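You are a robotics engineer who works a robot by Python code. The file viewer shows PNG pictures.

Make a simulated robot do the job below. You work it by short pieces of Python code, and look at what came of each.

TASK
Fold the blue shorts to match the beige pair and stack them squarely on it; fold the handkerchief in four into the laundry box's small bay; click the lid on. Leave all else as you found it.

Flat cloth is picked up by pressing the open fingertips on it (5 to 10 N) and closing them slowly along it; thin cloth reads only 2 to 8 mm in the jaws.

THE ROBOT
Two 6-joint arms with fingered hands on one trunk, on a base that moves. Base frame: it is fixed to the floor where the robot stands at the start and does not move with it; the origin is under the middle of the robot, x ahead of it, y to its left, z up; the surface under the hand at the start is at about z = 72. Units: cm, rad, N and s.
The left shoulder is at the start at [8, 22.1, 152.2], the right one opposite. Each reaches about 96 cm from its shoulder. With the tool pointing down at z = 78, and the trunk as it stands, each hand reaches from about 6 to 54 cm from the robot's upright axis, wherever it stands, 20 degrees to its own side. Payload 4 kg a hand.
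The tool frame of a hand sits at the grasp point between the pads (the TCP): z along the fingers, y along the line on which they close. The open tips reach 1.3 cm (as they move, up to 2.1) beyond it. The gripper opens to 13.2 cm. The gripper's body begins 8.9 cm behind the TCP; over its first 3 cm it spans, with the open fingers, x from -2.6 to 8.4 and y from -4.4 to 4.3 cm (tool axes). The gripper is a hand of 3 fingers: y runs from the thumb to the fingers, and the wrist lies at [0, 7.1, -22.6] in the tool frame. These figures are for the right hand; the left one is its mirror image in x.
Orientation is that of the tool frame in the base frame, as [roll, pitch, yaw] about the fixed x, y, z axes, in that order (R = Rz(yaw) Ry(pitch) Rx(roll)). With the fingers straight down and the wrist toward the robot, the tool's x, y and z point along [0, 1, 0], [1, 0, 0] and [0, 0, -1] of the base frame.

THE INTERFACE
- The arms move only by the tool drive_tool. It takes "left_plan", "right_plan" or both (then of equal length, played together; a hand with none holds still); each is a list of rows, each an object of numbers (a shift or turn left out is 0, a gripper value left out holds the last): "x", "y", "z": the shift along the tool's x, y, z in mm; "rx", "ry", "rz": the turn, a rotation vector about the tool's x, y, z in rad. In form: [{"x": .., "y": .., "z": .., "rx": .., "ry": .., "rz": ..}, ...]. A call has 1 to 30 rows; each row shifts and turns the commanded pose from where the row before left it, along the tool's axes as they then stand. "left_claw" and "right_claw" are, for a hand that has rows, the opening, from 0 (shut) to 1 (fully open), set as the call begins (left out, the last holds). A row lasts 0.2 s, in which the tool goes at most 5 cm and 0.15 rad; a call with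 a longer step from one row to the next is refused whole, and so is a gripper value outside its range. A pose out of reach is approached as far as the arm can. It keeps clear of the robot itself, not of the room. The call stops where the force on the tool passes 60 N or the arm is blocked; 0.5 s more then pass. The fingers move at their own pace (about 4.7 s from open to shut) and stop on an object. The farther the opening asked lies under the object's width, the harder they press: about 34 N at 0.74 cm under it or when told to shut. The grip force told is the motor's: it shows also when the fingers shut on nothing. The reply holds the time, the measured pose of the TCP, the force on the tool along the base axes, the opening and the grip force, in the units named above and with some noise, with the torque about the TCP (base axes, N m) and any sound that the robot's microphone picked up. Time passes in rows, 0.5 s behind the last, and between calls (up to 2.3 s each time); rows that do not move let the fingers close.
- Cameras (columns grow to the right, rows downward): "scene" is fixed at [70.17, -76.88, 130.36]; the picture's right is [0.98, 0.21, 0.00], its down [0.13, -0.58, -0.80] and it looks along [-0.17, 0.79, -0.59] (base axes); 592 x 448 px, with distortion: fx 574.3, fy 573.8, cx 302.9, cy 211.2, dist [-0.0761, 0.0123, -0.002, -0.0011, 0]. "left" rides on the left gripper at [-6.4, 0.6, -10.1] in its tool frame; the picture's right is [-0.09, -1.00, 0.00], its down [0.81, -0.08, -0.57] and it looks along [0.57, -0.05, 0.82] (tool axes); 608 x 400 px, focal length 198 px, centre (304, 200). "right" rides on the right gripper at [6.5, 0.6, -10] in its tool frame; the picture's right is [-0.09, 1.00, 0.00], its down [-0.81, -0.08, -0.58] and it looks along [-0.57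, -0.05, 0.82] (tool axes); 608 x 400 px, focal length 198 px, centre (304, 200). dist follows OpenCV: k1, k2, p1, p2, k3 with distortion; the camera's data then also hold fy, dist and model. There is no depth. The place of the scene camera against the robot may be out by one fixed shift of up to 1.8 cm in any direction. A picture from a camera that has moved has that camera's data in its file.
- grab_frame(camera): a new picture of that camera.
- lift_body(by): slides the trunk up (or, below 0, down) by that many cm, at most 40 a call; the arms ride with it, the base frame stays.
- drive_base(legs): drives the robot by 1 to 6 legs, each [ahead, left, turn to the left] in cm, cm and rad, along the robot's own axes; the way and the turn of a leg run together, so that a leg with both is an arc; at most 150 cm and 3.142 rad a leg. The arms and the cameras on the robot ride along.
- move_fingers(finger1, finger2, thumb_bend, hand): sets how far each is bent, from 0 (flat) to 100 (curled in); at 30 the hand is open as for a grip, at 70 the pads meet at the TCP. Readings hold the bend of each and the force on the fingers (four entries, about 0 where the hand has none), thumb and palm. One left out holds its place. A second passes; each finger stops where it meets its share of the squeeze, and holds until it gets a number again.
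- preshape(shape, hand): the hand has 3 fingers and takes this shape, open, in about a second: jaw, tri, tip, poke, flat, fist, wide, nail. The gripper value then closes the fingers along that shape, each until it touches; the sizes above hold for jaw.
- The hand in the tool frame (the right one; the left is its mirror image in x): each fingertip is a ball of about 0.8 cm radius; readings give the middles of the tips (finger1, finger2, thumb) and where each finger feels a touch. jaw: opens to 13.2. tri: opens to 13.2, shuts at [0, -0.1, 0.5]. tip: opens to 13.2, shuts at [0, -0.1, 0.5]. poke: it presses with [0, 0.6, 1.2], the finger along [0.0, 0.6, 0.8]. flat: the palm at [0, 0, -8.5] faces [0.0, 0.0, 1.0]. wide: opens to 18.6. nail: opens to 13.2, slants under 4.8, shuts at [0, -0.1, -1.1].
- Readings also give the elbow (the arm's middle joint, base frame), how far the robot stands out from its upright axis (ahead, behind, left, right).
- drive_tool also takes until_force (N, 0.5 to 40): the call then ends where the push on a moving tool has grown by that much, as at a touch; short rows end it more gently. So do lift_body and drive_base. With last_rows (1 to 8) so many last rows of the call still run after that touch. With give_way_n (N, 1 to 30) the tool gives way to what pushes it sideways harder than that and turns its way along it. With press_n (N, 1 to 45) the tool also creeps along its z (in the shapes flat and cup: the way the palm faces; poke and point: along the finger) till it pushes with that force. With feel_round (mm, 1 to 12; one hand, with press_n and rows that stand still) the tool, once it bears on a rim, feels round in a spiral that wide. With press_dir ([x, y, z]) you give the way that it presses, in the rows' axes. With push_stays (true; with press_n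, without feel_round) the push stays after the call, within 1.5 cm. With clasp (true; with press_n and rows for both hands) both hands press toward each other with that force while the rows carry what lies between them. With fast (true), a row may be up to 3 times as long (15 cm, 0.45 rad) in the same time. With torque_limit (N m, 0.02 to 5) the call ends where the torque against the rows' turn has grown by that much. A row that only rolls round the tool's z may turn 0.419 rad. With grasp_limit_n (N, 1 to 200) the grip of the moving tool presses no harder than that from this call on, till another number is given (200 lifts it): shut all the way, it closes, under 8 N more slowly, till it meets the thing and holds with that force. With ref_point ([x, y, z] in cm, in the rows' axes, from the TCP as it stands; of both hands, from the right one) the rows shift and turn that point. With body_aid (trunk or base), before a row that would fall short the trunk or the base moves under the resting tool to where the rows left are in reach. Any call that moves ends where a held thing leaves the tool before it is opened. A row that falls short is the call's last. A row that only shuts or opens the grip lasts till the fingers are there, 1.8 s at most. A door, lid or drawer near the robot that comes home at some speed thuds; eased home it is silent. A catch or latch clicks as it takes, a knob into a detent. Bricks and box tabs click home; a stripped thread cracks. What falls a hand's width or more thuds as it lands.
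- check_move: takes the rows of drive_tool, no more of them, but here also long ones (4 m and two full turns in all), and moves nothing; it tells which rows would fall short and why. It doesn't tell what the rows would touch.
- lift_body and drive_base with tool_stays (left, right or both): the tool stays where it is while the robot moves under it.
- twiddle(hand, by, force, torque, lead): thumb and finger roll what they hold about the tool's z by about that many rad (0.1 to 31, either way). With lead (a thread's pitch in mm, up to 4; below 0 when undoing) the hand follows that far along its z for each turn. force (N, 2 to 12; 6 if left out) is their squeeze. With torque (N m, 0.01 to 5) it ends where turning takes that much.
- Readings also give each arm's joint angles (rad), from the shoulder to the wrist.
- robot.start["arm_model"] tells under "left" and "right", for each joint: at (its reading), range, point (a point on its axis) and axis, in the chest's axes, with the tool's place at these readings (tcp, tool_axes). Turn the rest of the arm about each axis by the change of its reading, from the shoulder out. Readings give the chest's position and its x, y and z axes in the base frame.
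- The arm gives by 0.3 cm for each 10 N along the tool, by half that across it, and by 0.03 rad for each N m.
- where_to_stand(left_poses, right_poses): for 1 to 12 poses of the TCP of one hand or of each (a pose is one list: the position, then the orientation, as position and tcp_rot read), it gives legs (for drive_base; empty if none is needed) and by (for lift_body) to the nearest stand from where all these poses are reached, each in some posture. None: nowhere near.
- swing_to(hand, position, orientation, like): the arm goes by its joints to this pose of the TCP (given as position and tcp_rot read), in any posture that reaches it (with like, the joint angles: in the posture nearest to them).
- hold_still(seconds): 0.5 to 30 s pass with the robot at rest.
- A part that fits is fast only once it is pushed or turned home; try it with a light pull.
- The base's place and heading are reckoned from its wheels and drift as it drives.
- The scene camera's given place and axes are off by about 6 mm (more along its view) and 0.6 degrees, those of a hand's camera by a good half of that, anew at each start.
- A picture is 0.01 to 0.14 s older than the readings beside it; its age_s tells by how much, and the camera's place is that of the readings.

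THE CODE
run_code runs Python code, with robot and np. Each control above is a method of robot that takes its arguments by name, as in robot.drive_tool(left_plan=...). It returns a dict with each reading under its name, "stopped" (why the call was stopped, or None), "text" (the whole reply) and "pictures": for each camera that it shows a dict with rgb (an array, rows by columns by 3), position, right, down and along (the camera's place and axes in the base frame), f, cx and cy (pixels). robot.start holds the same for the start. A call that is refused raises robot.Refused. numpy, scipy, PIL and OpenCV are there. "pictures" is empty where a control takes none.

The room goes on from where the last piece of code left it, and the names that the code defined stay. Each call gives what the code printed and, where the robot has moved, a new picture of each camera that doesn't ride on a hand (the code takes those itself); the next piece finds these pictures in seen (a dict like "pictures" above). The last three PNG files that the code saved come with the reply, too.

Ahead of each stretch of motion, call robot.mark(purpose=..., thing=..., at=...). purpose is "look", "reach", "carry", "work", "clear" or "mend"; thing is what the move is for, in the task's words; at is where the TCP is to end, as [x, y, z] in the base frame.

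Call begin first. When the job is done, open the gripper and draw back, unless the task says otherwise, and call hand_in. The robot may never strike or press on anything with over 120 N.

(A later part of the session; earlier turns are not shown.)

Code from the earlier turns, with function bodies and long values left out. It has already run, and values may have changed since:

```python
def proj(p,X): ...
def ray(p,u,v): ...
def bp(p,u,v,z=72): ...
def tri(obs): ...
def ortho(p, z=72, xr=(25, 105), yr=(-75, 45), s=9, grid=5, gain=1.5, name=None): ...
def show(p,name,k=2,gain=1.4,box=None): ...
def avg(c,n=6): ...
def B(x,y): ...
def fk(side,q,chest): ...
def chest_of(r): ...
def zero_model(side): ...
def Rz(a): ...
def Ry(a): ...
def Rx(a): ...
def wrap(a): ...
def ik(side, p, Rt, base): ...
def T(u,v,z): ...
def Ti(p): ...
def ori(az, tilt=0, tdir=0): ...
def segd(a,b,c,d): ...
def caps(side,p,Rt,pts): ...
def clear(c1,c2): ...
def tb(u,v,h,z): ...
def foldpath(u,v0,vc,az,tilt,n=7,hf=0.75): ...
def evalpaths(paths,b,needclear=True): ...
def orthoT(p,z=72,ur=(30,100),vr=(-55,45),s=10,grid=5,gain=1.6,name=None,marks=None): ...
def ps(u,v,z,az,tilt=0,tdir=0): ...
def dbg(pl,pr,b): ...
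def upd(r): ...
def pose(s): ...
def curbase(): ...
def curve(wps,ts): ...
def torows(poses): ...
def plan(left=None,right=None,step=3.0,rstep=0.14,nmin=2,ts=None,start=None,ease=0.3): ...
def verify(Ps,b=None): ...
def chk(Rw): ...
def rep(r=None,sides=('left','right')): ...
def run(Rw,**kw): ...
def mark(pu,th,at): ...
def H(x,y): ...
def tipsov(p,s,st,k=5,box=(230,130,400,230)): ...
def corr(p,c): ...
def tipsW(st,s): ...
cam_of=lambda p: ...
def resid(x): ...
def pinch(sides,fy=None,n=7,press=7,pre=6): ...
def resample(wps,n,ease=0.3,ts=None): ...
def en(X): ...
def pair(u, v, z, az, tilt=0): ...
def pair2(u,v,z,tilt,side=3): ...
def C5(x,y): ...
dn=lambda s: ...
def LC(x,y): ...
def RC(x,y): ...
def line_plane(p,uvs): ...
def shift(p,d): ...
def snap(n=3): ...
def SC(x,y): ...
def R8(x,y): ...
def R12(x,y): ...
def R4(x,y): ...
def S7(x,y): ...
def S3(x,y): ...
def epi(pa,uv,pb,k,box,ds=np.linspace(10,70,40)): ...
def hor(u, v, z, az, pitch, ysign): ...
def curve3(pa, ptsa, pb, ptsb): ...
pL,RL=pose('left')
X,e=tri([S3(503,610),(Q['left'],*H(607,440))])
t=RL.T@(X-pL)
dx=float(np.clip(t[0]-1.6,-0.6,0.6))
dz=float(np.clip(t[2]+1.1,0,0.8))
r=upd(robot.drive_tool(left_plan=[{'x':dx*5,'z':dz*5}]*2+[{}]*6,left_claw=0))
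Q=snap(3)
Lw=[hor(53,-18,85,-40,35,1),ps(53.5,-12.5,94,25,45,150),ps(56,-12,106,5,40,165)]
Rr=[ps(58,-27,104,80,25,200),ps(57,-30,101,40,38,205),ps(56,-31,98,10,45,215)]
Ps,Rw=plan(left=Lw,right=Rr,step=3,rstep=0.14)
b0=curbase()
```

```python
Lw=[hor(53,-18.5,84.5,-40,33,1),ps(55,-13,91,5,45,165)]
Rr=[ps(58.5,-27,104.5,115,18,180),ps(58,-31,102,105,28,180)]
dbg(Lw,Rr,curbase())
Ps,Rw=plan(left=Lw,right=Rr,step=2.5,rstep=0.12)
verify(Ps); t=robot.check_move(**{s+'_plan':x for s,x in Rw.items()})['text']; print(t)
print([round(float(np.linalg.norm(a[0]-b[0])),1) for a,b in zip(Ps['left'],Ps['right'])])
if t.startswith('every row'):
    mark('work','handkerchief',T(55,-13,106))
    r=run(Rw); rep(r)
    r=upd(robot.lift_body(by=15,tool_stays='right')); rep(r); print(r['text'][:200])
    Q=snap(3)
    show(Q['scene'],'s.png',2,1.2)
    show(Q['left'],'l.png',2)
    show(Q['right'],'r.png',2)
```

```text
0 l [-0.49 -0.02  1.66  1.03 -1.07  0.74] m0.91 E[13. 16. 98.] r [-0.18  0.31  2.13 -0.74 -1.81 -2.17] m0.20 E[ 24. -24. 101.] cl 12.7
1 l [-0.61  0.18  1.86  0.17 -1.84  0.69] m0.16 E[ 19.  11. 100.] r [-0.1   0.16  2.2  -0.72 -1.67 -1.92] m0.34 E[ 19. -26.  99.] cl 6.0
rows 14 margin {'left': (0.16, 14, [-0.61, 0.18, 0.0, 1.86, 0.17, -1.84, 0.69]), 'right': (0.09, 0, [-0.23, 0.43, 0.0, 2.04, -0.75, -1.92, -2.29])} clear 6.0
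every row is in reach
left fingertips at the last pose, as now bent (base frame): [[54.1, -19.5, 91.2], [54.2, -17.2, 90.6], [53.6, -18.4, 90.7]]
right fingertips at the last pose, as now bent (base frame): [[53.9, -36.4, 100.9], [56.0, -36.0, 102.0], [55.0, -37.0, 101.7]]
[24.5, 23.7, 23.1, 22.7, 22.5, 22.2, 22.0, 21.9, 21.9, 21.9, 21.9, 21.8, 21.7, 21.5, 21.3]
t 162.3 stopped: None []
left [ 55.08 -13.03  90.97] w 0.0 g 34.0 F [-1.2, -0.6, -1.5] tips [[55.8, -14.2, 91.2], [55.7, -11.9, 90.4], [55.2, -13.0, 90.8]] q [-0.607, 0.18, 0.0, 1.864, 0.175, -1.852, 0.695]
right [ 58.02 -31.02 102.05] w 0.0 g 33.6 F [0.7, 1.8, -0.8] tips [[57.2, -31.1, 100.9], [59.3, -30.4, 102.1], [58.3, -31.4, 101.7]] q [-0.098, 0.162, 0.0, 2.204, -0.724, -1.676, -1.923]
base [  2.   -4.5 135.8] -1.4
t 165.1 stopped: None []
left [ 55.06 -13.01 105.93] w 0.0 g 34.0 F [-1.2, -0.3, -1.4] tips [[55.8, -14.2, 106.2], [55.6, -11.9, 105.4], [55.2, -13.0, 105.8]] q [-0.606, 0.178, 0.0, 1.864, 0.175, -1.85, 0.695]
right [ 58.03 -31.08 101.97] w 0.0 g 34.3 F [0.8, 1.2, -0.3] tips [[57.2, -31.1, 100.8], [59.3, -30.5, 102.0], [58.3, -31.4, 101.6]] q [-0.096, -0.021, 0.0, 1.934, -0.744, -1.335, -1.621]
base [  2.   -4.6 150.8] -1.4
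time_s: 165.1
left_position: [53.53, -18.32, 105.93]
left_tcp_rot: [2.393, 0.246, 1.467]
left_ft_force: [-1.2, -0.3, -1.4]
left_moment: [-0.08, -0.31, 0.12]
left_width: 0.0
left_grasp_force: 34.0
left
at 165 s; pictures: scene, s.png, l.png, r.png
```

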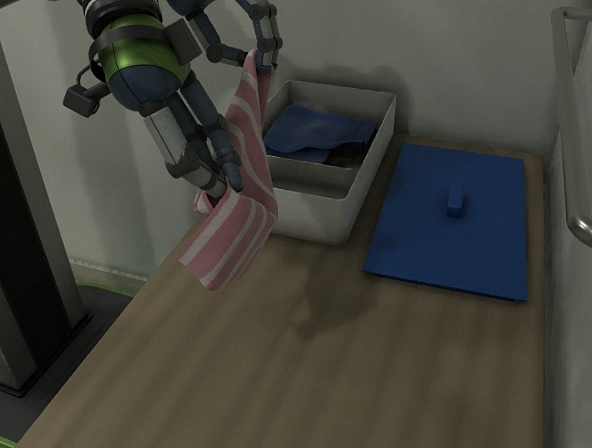

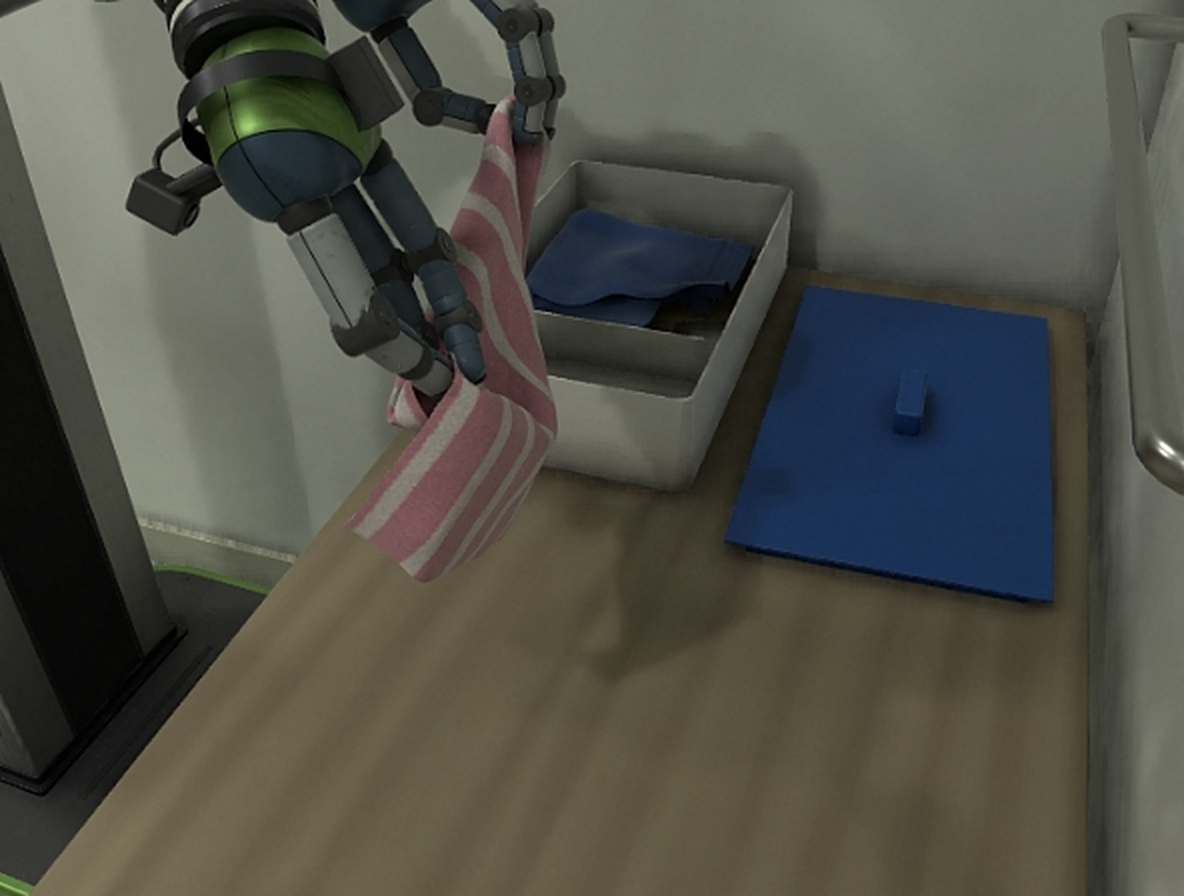

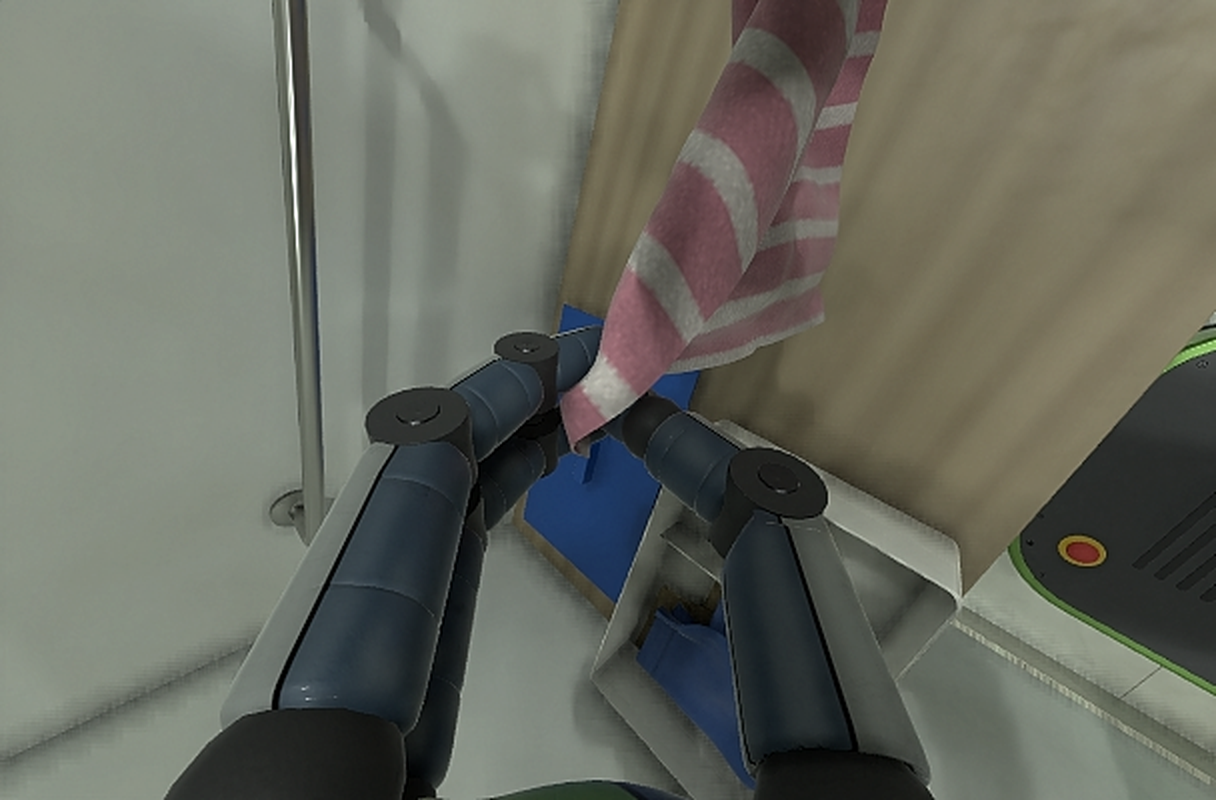

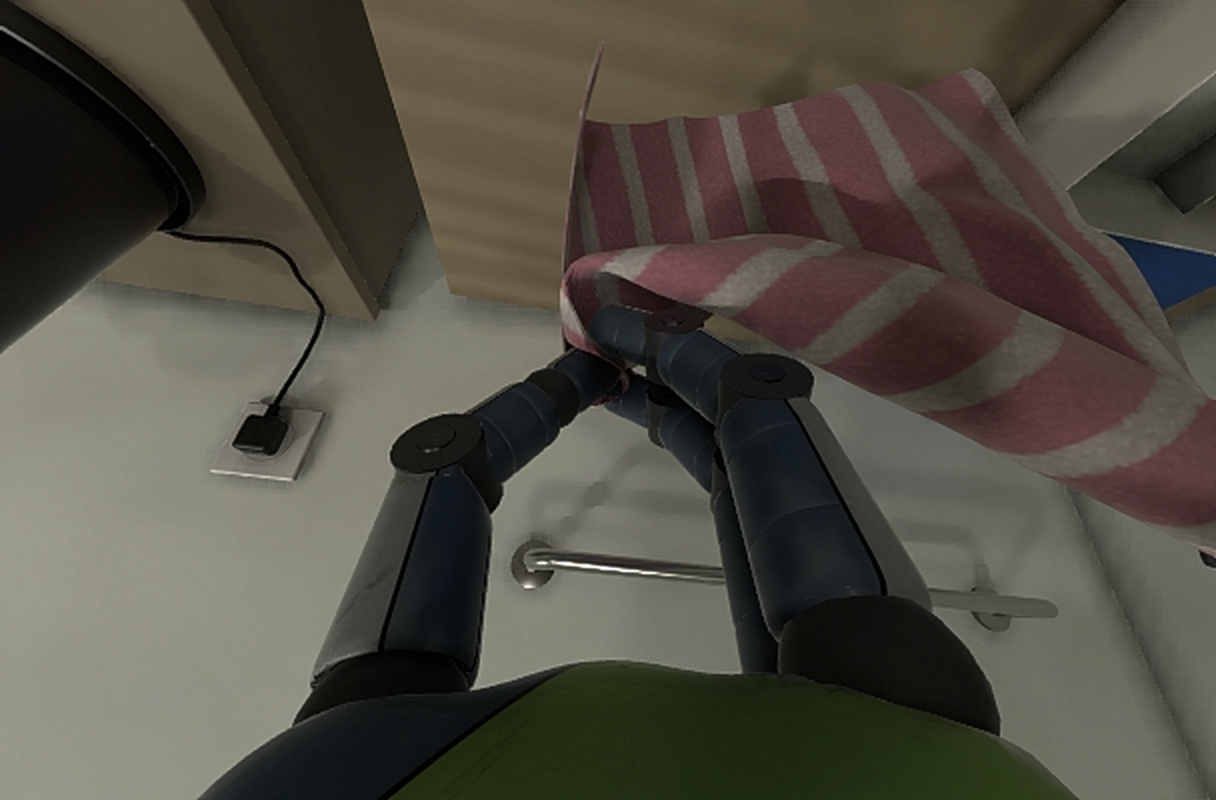

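```python
R1=ps(56.5,-27,92,55,40,200)
R2=[ps(52,-29.5,90,10,50,210),hor(47,-27,87,45,28,-1)]
dbg([pose('left')]*3,[R1]+R2,curbase())
Ps,Rw=plan(right=[R1],step=2.5,rstep=0.14); verify(Ps)
Ps2,Rw2=plan(right=R2,step=2.5,rstep=0.14,start={'right':R1}); verify(Ps2)
t=robot.check_move(right_plan=Rw['right']+Rw2['right'])['text']; print(t)
if t.startswith('every row'):
    mark('work','handkerchief',R1[0])
    r=run(Rw); rep(r,['right'])
    mark('reach','handkerchief corner',R2[-1][0])
    r=run({'right':[{},{}]+Rw2['right']},right_claw=0.4); rep(r)
    Q=snap(3)
    show(Q['scene'],'s.png',3,1.2,(100,30,440,370))
    show(Q['left'],'l.png',2)
    show(Q['right'],'r.png',2)
```

```text
0 l [-0.6   0.18  1.85  0.18 -1.85  0.69] m0.16 E[ 19.  11. 115.] r [-0.03 -0.05  1.72 -0.32 -1.46 -0.82] m0.55 E[ 11. -27. 113.] cl 1.2
1 l [-0.6   0.18  1.85  0.18 -1.85  0.69] m0.16 E[ 19.  11. 115.] r [ 0.31 -0.09  1.67  0.3  -1.61 -0.6 ] m0.39 E[ 10. -27. 113.] cl 13.7
2 l [-0.6   0.18  1.85  0.18 -1.85  0.69] m0.16 E[ 19.  11. 115.] r [ 0.57  0.    1.2   0.99 -1.92 -0.25] m0.09 E[ 12. -29. 113.] cl 18.4
rows 8 margin {'right': (0.53, 5, [-0.06, -0.03, 0.0, 1.8, -0.51, -1.47, -1.09])} clear -0.6
rows 16 margin {'right': (0.09, 16, [0.57, 0.0, 0.0, 1.2, 0.99, -1.92, -0.25])} clear 1.2
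every row is in reach
right fingertips at the last pose, as now bent (base frame): [[45.2, -30.9, 87.8], [44.3, -31.6, 85.7], [44.1, -30.8, 86.9]]
t 168.3 stopped: None []
right [ 56.42 -26.92  92.03] w 0.0 g 33.6 F [1.5, 2.3, -0.4] tips [[56.0, -25.8, 91.2], [57.7, -27.3, 92.2], [56.5, -27.1, 91.5]] q [-0.028, -0.051, 0.0, 1.735, -0.321, -1.47, -0.827]
base [  2.   -4.6 150.8] -1.4
t 173.9 stopped: None []
left [ 55.08 -13.04 105.98] w 0.0 g 34.1 F [-1.1, -0.5, -1.6] tips [[55.8, -14.2, 106.2], [55.6, -11.9, 105.5], [55.2, -13.0, 105.8]] q [-0.606, 0.18, 0.0, 1.864, 0.175, -1.85, 0.695]
right [ 46.92 -26.9   87.02] w 5.33 g 0.0 F [2.1, 2.1, -0.9] tips [[50.1, -28.6, 87.9], [49.3, -29.4, 85.6], [44.6, -24.1, 86.8]] q [0.569, -0.005, 0.0, 1.218, 0.991, -1.922, -0.244]
base [  2.   -4.6 150.8] -1.4
at 174 s; pictures: scene, s.png, l.png, r.png
```

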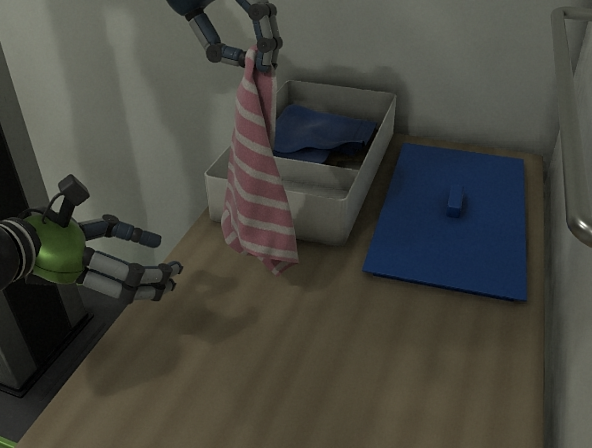

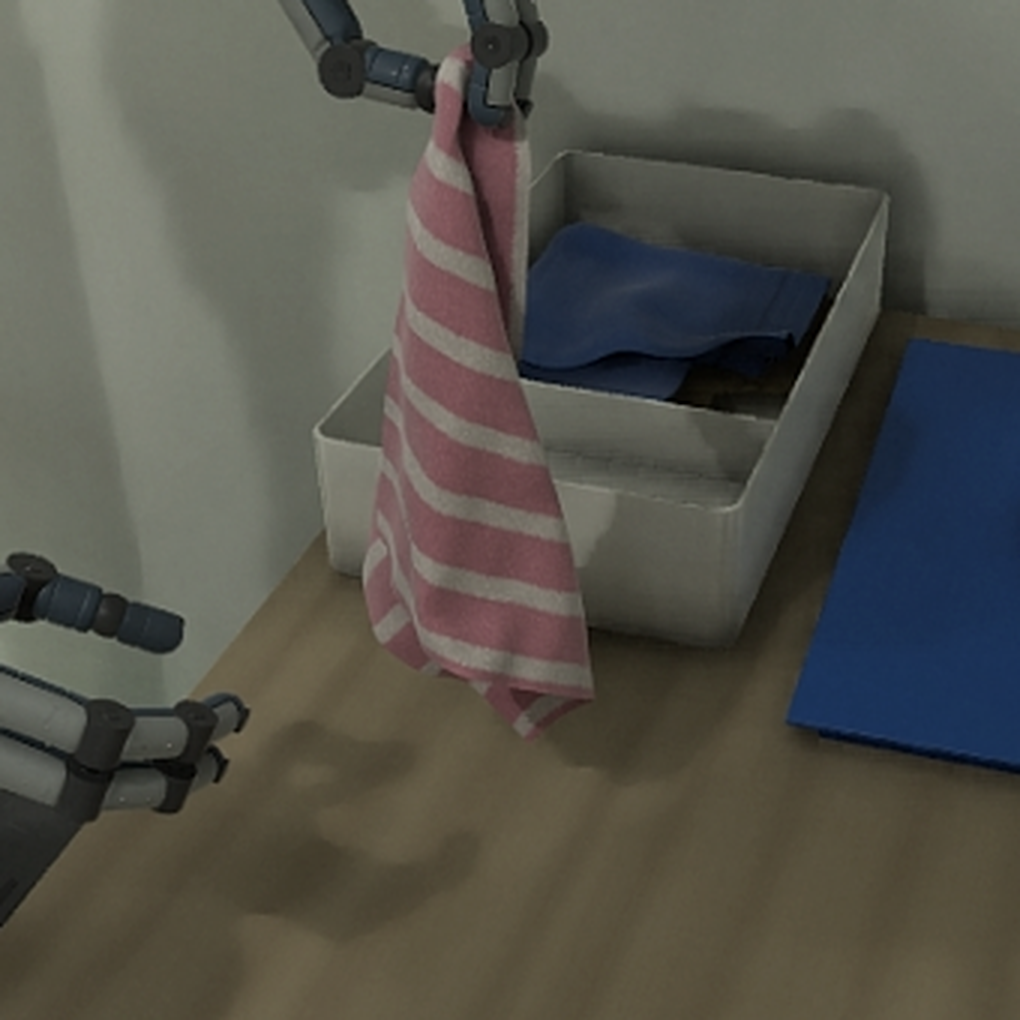

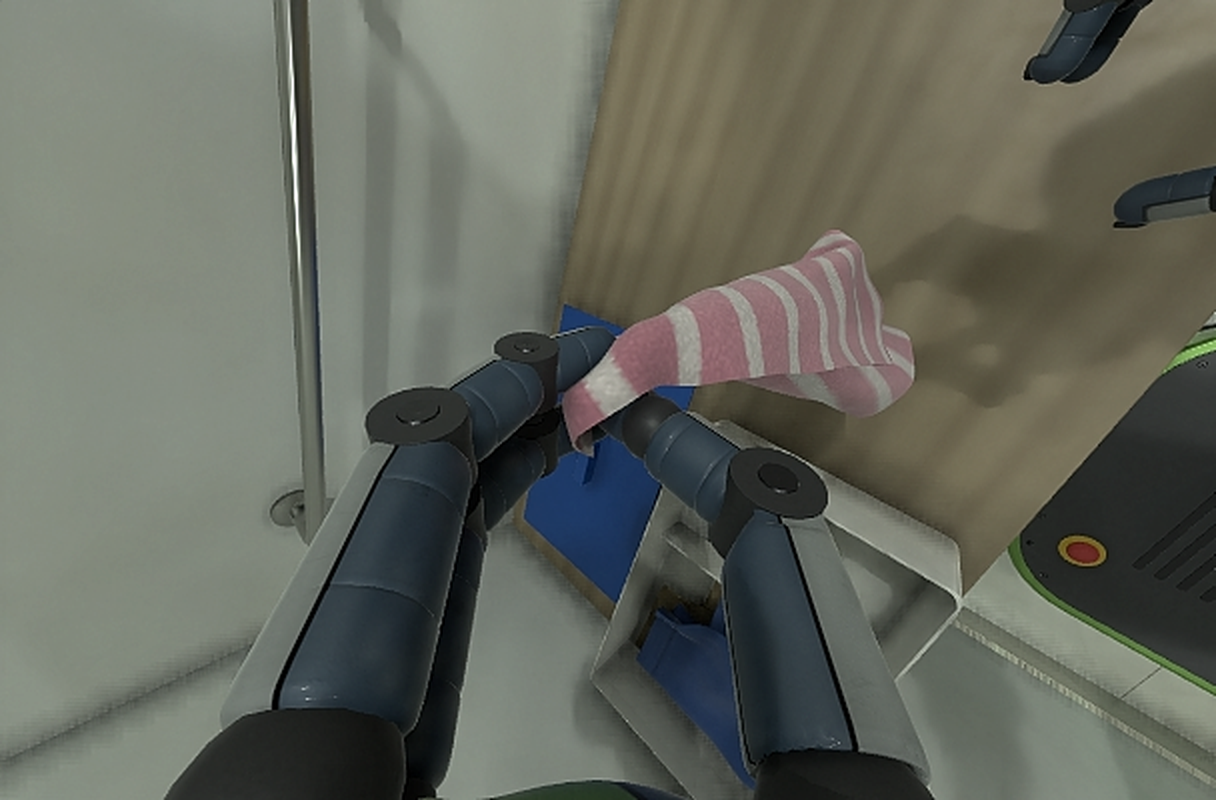

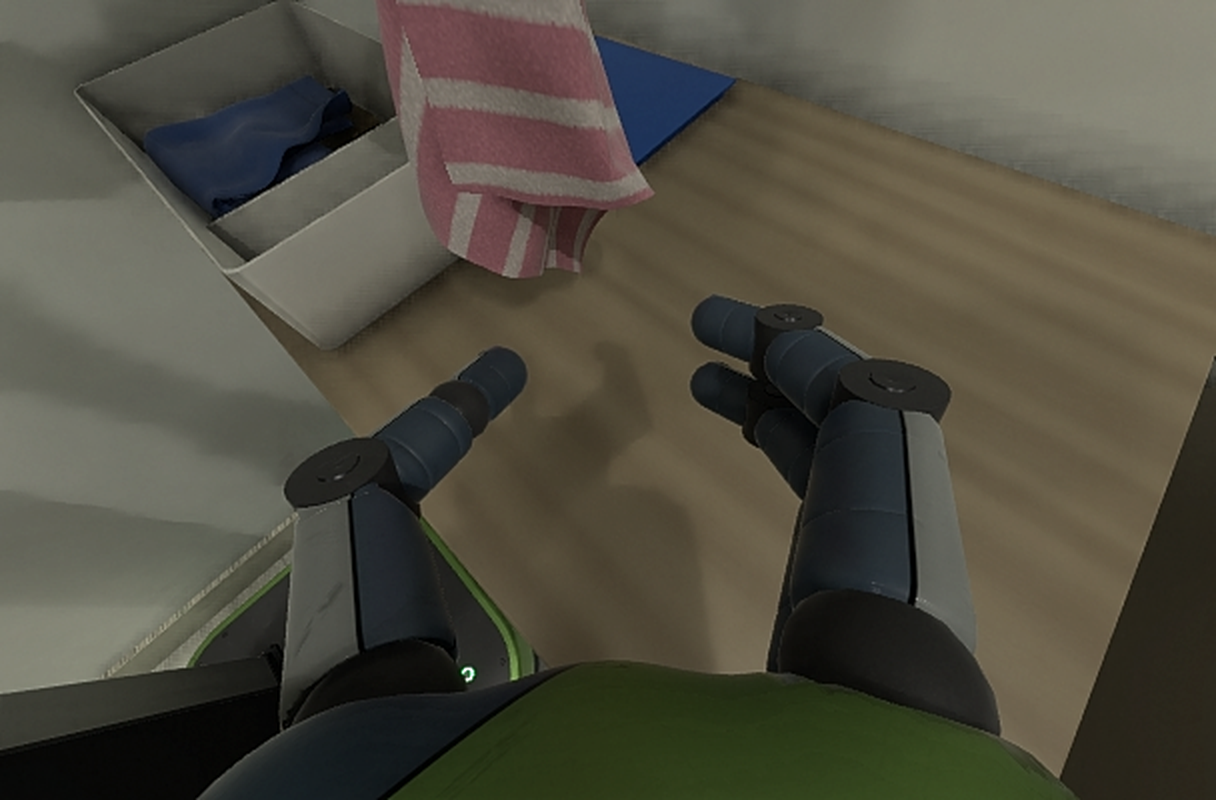

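```python
def S4(x,y): return (Q['scene'],100+x/3-.5,30+y/3-.5)
X,e=tri([S4(595,697),(Q['right'],*H(654,194))]); print('C1',Ti(X),e); C1=Ti(X)
print(np.array(proj(Q['left'],X))*2)
al=curve3(Q['scene'],[S4(*p)[1:] for p in [(560,697),(520,690),(480,680),(440,668)]],Q['right'],[H(*p) for p in [(654,194),(610,208),(560,207),(510,200),(455,190)]])
for b in al: print('alpha',np.round(Ti(b),1))
A=curve3(Q['scene'],[S4(*p)[1:] for p in [(587,650),(578,590),(565,540),(545,460)]],Q['right'],[H(*p) for p in [(654,194),(632,160),(615,110),(598,45),(583,0)]])
for b in A: print('A',np.round(Ti(b),1))
for az,tl,td in [(-60,45,165),(-90,45,165),(-110,45,165),(-110,35,150),(-130,35,165),(-130,25,150)]:
    print(az,tl,td); dbg([ps(55,-10,107,az,tl,td)],[hor(53,-14,85,40,25,-1)],curbase())
```

```text
C1 [ 60.265 -17.416  81.748] [array([-1.2,  3.9]), array([-1.9, -4. ])]
[765.484 273.029]
alpha [ 58.5 -16.3  81. ]
alpha [ 57.4 -18.3  82.8]
alpha [ 56.3 -19.8  84.3]
alpha [ 55.1 -20.9  85.5]
A [ 59.7 -16.2  83.9]
A [ 59.2 -15.7  86.6]
A [ 58.6 -15.6  88.9]
A [ 57.7 -15.3  91.4]
-60 45 165
0 l [-0.72  0.18  1.85 -0.58 -1.98 -0.36] m0.03 E[ 18.  10. 115.] r [ 0.15  0.01  1.09  1.26 -1.46 -0.17] m0.54 E[ 14. -28. 113.] cl 11.2
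-90 45 165
0 l [-0.78  0.13  1.84 -0.88 -1.8  -0.78] m0.21 E[ 16.  11. 114.] r [ 0.15  0.01  1.09  1.26 -1.46 -0.17] m0.54 E[ 14. -28. 113.] cl 11.2
-110 45 165
0 l [-0.81  0.09  1.85 -1.02 -1.62 -1.02] m0.39 E[ 15.  12. 114.] r [ 0.15  0.01  1.09  1.26 -1.46 -0.17] m0.54 E[ 14. -28. 113.] cl 11.2
-110 35 150
0 l [-0.7   0.14  1.89 -0.77 -1.69 -1.21] m0.32 E[ 17.  11. 114.] r [ 0.15  0.01  1.09  1.26 -1.46 -0.17] m0.54 E[ 14. -28. 113.] cl 11.4
-130 35 165
0 l [-0.78  0.11  1.86 -1.   -1.51 -1.43] m0.50 E[ 16.  12. 114.] r [ 0.15  0.01  1.09  1.26 -1.46 -0.17] m0.54 E[ 14. -28. 113.] cl 11.3
-130 25 150
0 l [-0.69  0.18  1.87 -0.78 -1.6  -1.6 ] m0.40 E[ 18.  10. 115.] r [ 0.15  0.01  1.09  1.26 -1.46 -0.17] m0.54 E[ 14. -28. 113.] cl 11.4
at 174 s; pictures: none, as the robot has not moved
```

```python
Lw=[ps(56.5,-12,107.5,-55,50,165),ps(58,-11,109,-110,42,160)]
Rr=[hor(46,-24.5,87.5,42,27,-1),hor(45,-20,88,40,25,-1)]
dbg(Lw,Rr,curbase())
Ps,Rw=plan(left=Lw,right=Rr,step=2.5,rstep=0.14)
verify(Ps); t=robot.check_move(**{s+'_plan':x for s,x in Rw.items()})['text']; print(t)
if t.startswith('every row'):
    mark('reach','handkerchief corner',Rr[-1][0])
    r=run({s:x+[{}]*4 for s,x in Rw.items()}); rep(r)
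    Q=snap(1)
    Q=snap(3)
    show(Q['scene'],'s.png',3,1.2,(100,30,440,370))
    show(Q['left'],'l.png',2)
    show(Q['right'],'r.png',2)
```

```text
0 l [-0.73  0.2   1.81 -0.55 -1.91 -0.22] m0.09 E[ 18.  10. 115.] r [ 0.53 -0.09  1.31  1.06 -1.85 -0.2 ] m0.16 E[ 10. -27. 113.] cl 15.4
1 l [-0.74  0.18  1.83 -0.92 -1.62 -1.12] m0.39 E[ 18.  10. 115.] r [ 0.42 -0.19  1.4   1.15 -1.73 -0.16] m0.28 E[  6. -25. 113.] cl 18.4
rows 16 margin {'left': (0.04, 5, [-0.68, 0.21, 0.0, 1.82, -0.21, -1.96, 0.2]), 'right': (0.09, 0, [0.56, -0.0, 0.0, 1.21, 0.99, -1.91, -0.24])} clear 15.5
every row is in reach
left fingertips at the last pose, as now bent (base frame): [[55.9, -16.8, 107.8], [57.6, -17.4, 109.5], [56.7, -16.6, 108.9]]
right fingertips at the last pose, as now bent (base frame): [[45.6, -26.6, 88.9], [44.8, -27.2, 86.7], [41.1, -21.2, 87.9]]
t 178.8 stopped: None []
left [ 57.98 -10.98 109.05] w 0.0 g 34.0 F [-1.1, -0.3, -1.7] tips [[57.3, -11.3, 107.8], [59.0, -11.1, 109.7], [57.9, -11.2, 108.9]] q [-0.744, 0.18, 0.0, 1.838, -0.923, -1.627, -1.126]
right [ 45.05 -19.99  88.08] w 5.33 g 0.1 F [2.0, 2.0, 0.2] tips [[48.0, -22.0, 89.0], [47.3, -22.7, 86.7], [43.0, -17.0, 87.9]] q [0.422, -0.194, 0.0, 1.405, 1.145, -1.737, -0.159]
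base [  2.   -4.6 150.8] -1.4
at 179 s; pictures: scene, s.png, l.png, r.png
```

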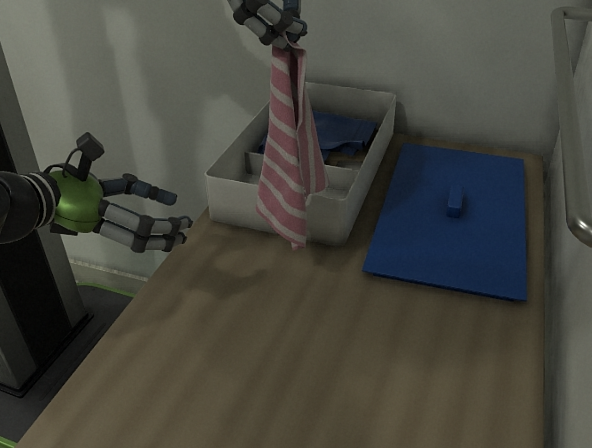

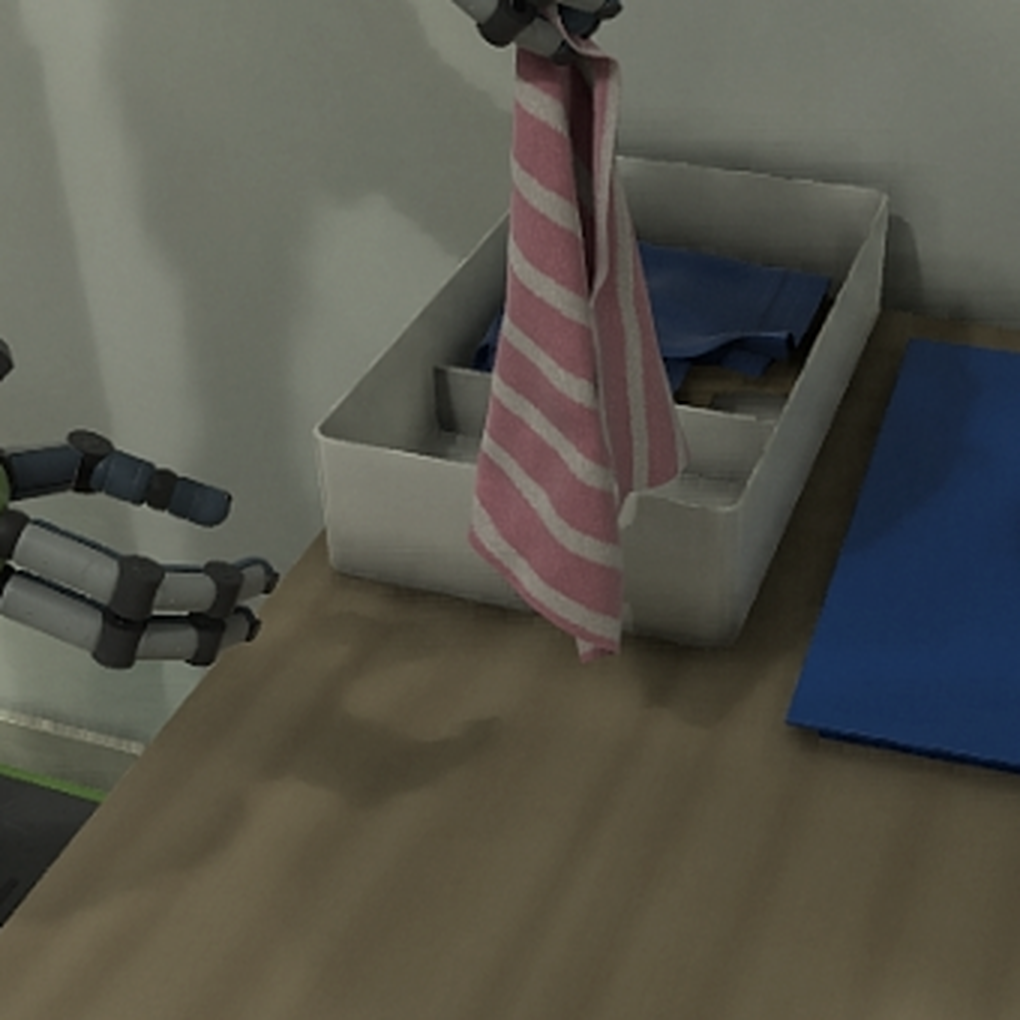

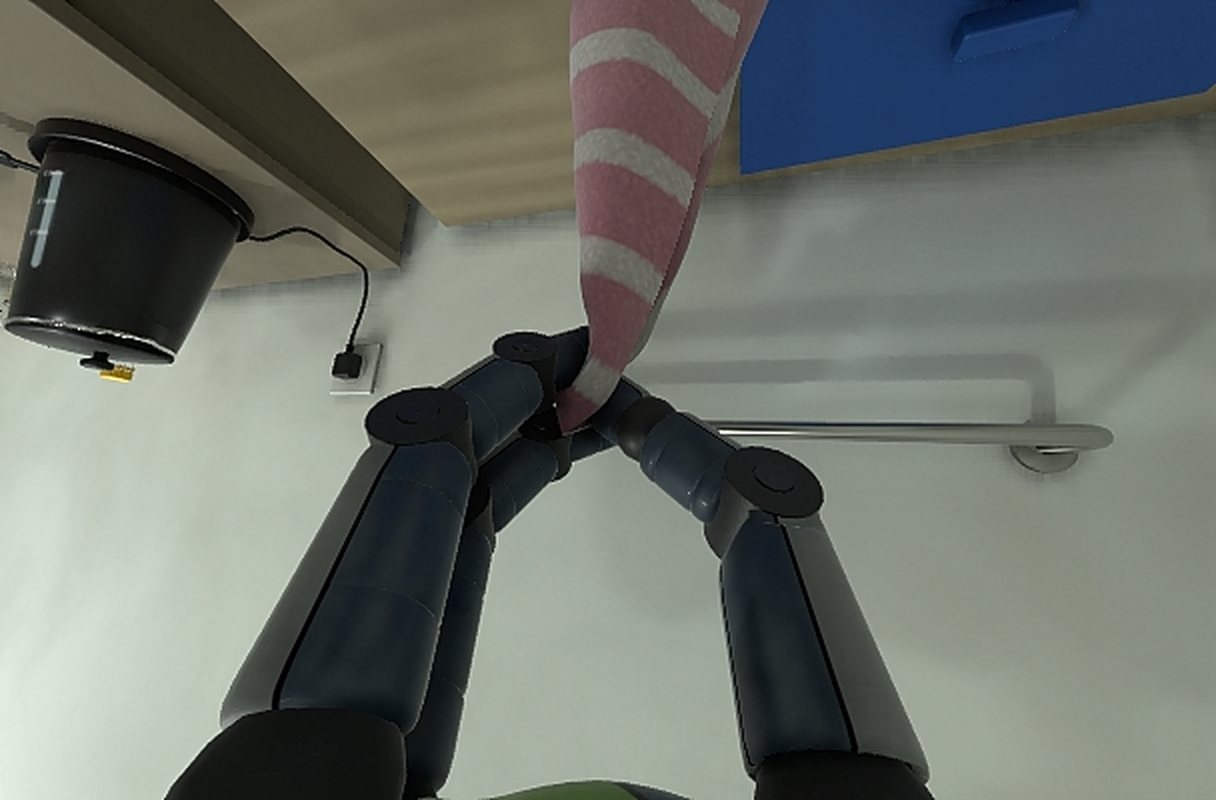

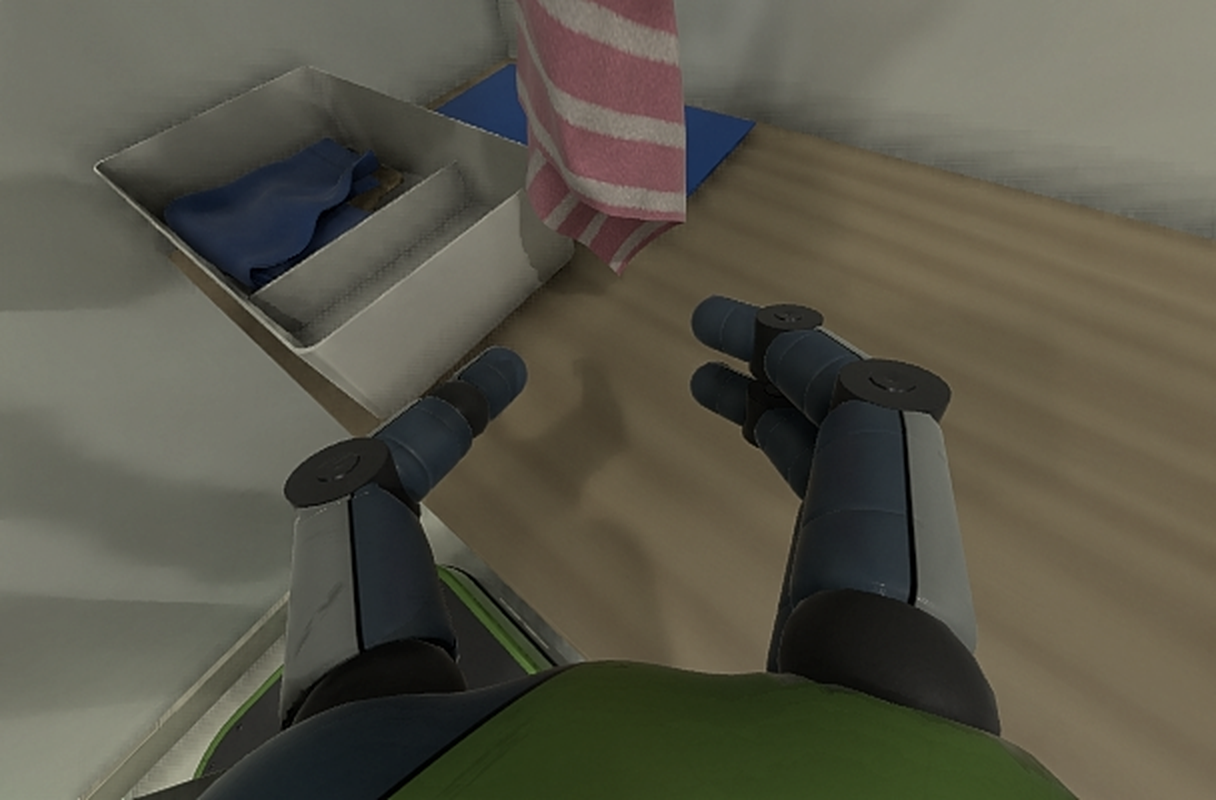

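```python
Q=snap(3)
X,e=tri([S4(619,652),(Q['right'],*H(686,221))]); print('C1',Ti(X),e); C1=Ti(X)
al=curve3(Q['right'],[H(*p) for p in [(650,220),(615,213),(585,200),(570,185)]],Q['scene'],[S4(*p)[1:] for p in [(619,652),(580,635),(540,610),(505,578),(472,540)]])
for b in al: print('alpha',np.round(Ti(b),1))
A=curve3(Q['right'],[H(*p) for p in [(686,170),(685,120),(681,60),(676,5)]],Q['scene'],[S4(*p)[1:] for p in [(619,652),(621,600),(620,550),(612,490),(600,420),(592,350)]])
for b in A: print('A',np.round(Ti(b),1))
for az,tl,td in [(-145,42,125),(-180,42,90),(-195,42,75),(-195,35,90),(-210,35,75)]:
    print(az,tl,td); dbg([ps(55,-11,109,az,tl,td)],[hor(51,-15,86,45,25,-1)],curbase())
show(Q['left'],'l.png',6,1.5,(240,130,380,260))
show(Q['scene'],'s.png',8,1.6,(230,0,340,100))
```

```text
C1 [ 60.254 -13.713  81.71 ] [array([-0.5,  1.1]), array([-0.5, -1.2])]
alpha [ 55.9 -14.   84.4]
alpha [ 53.8 -13.4  85.9]
alpha [ 53.2 -12.3  86. ]
alpha [ 53.1 -11.8  86.2]
A [ 60.3 -13.4  84.8]
A [ 60.2 -13.2  87.4]
A [ 59.8 -13.   90. ]
A [ 59.4 -12.8  92. ]
-145 42 125
0 l [-0.56  0.01  2.04 -0.46 -1.19 -1.7 ] m0.53 E[ 14.  15. 113.] r [ 0.21 -0.    1.14  1.19 -1.6  -0.18] m0.41 E[ 13. -28. 113.] cl 13.1
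-180 42 90
0 l [-0.31  0.1   1.93  0.31 -1.11 -2.53] m0.48 E[ 17.  15. 114.] r [ 0.21 -0.    1.14  1.19 -1.6  -0.18] m0.41 E[ 13. -28. 113.] cl 13.3
-195 42 75
0 l [-0.25  0.19  1.81  0.57 -1.21 -2.82] m0.18 E[ 21.  14. 115.] r [ 0.21 -0.    1.14  1.19 -1.6  -0.18] m0.41 E[ 13. -28. 113.] cl 13.4
-195 35 90
0 l [-0.33  0.12  1.93  0.38 -1.1  -2.82] m0.18 E[ 18.  14. 114.] r [ 0.21 -0.    1.14  1.19 -1.6  -0.18] m0.41 E[ 13. -28. 113.] cl 13.3
-210 35 75
0 l [-0.27  0.21  1.82  0.63 -1.22 -3.11] m-0.11 E[ 21.  14. 115.] r [ 0.21 -0.    1.14  1.19 -1.6  -0.18] m0.41 E[ 13. -28. 113.] cl 13.3
at 179 s; pictures: l.png, s.png
```

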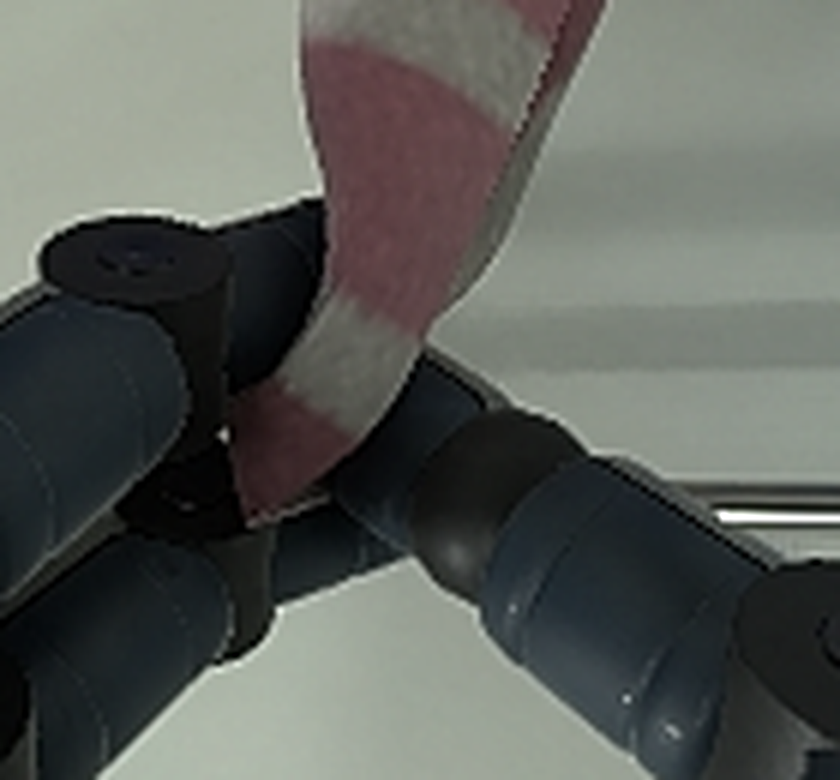

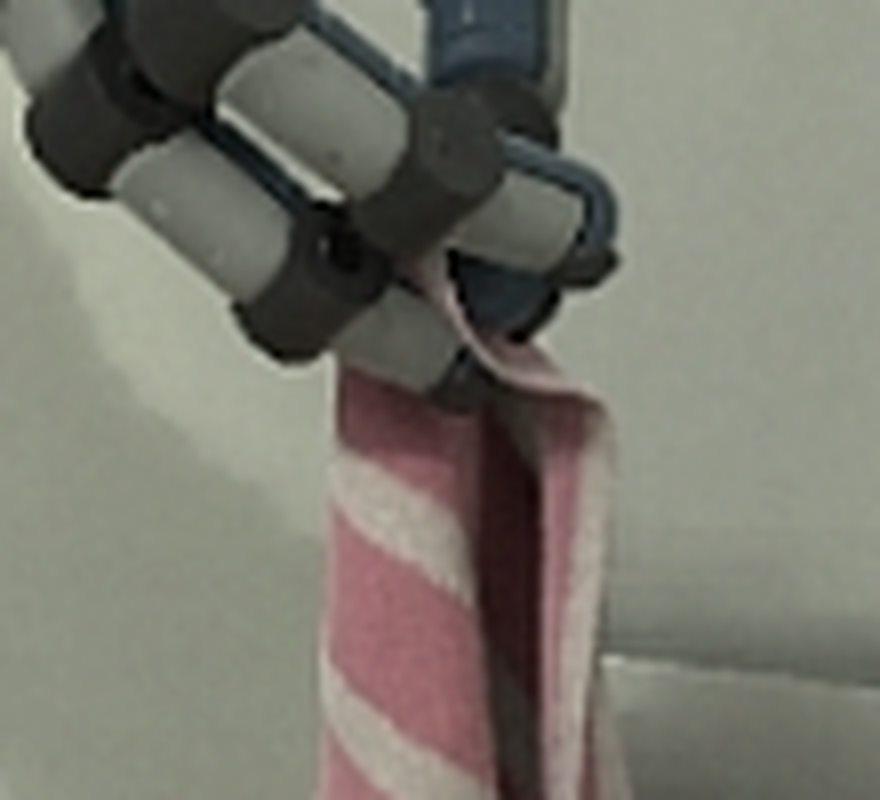

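```python
for z in (81.7,):
    print('scene',[np.round(Ti(bp(*S4(*p),z)),1).tolist() for p in [(619,652),(580,635),(540,610),(505,578),(472,540)]])
    print('right',[np.round(Ti(bp(Q['right'],*H(*p),z)),1).tolist() for p in [(686,221),(650,220),(615,213),(585,200),(570,185)]])
for s,r_ in [((618,630),(686,203)),((621,556),(685,133)),((612,481),(680,48)),((583,661),(621,276))]:
    X,e=tri([S4(*s),(Q['right'],*H(*r_))]); print(np.round(Ti(X),2),e)
show(Q['right'],'r.png',7,1.6,(240,0,370,150))
show(Q['scene'],'s.png',7,1.6,(235,120,345,265))
```

```text
scene [[60.2, -13.5, 81.7], [58.2, -12.9, 81.7], [55.9, -11.7, 81.7], [53.6, -10.0, 81.7], [51.0, -7.7, 81.7]]
right [[60.1, -13.9, 81.7], [59.0, -11.9, 81.7], [58.4, -9.5, 81.7], [58.4, -6.8, 81.7], [59.2, -4.7, 81.7]]
[ 60.2  -13.64  82.93] [array([-0.3,  0.9]), array([-0.4, -1. ])]
[ 60.23 -13.23  86.76] [array([-0. ,  0.3]), array([-0.2, -0.3])]
[ 59.76 -12.95  90.42] [array([ 0.1, -0.4]), array([0.2, 0.6])]
[ 57.38 -10.29  77.64] [array([-0.6,  1.3]), array([-0.6, -1.3])]
at 179 s; pictures: r.png, s.png
```

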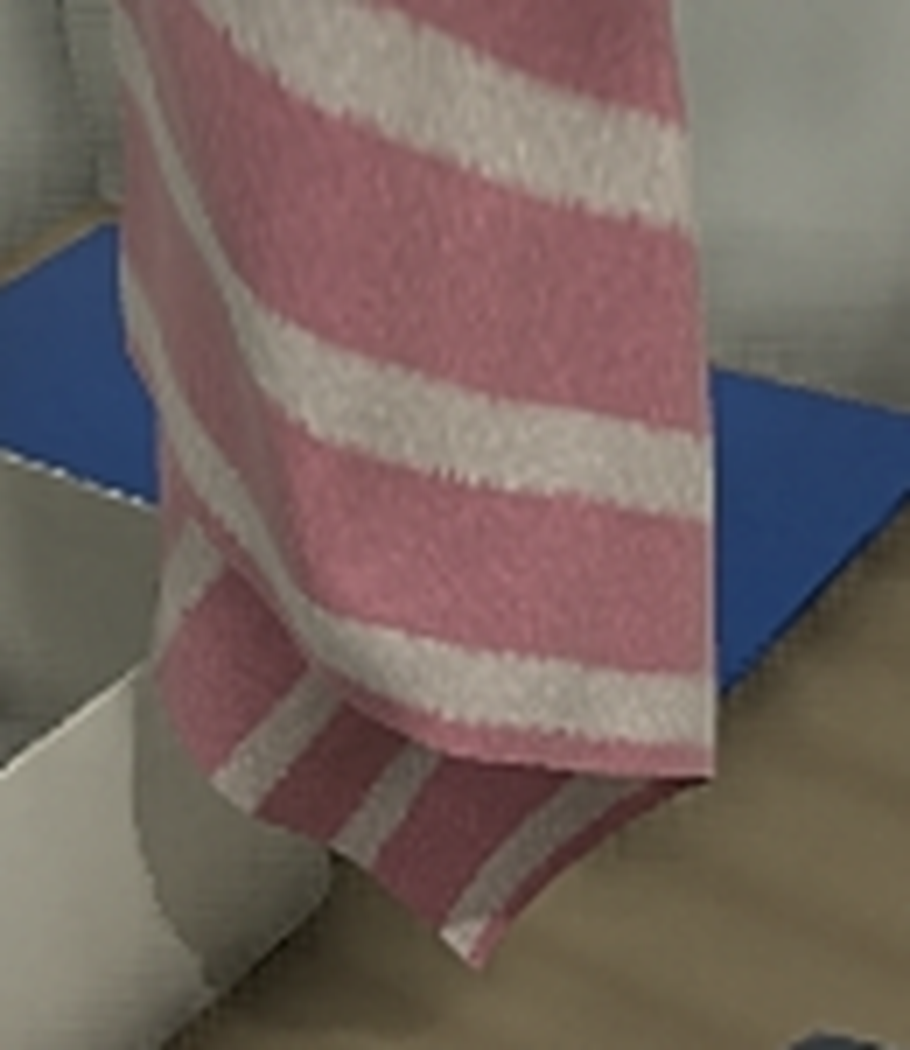

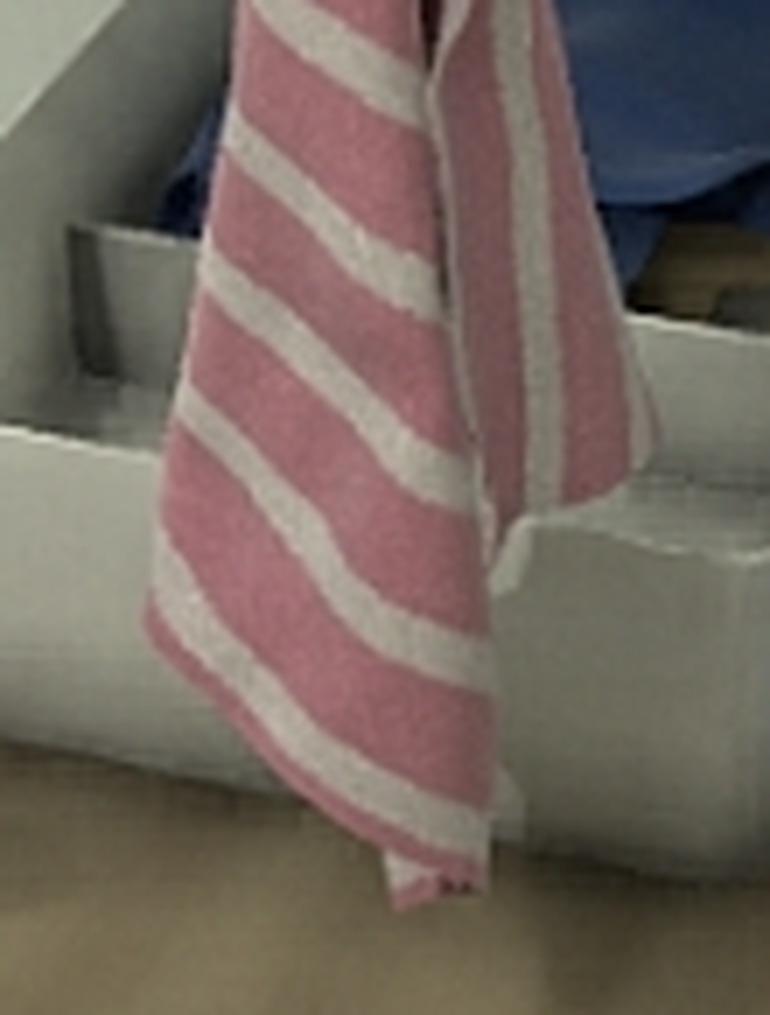

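```python
def Z7s(x,y): return (Q['scene'],235+x/7-.5,120+y/7-.5)
def Z7r(x,y): return (Q['right'],240+x/7-.5,y/7-.5)
X,e=tri([Z7s(145,627),Z7r(128,350)]); print('C1',np.round(Ti(X),2),e); C1=Ti(X)
al=curve3(Q['scene'],[Z7s(*p)[1:] for p in [(175,665),(215,705),(260,760),(320,815),(400,860)]],Q['right'],[Z7r(*p)[1:] for p in [(128,350),(165,430),(200,520),(255,600),(320,675),(420,745),(520,768),(710,778)]])
for b in al: print('alpha',np.round(Ti(b),1))
A=curve3(Q['scene'],[Z7s(*p)[1:] for p in [(155,530),(178,400),(200,260),(224,125)]],Q['right'],[Z7r(*p)[1:] for p in [(128,350),(120,270),(122,150),(115,40),(108,-50),(100,-300)]])
for b in A: print('A',np.round(Ti(b),1))
print(np.array(proj(Q['left'],X)))
show(Q['right'],'r.png',12,1.8,(245,0,315,110))
```

```text
C1 [ 52.67 -11.57  88.45] [array([ -0.1, -22.1]), array([24.1, 31.2])]
alpha [ 53.9 -13.5  85.6]
alpha [ 54.8 -13.7  85. ]
alpha [ 55.9 -14.4  84.5]
alpha [ 57.2 -14.8  83.8]
alpha [ 58.6 -14.4  82.8]
A [ 52.6 -10.8  89. ]
A [52.7 -9.7 89.8]
A [53.1 -9.3 91.8]
A [53.8 -9.7 95. ]
[ 287.83  -150.564]
at 179 s; pictures: r.png
```

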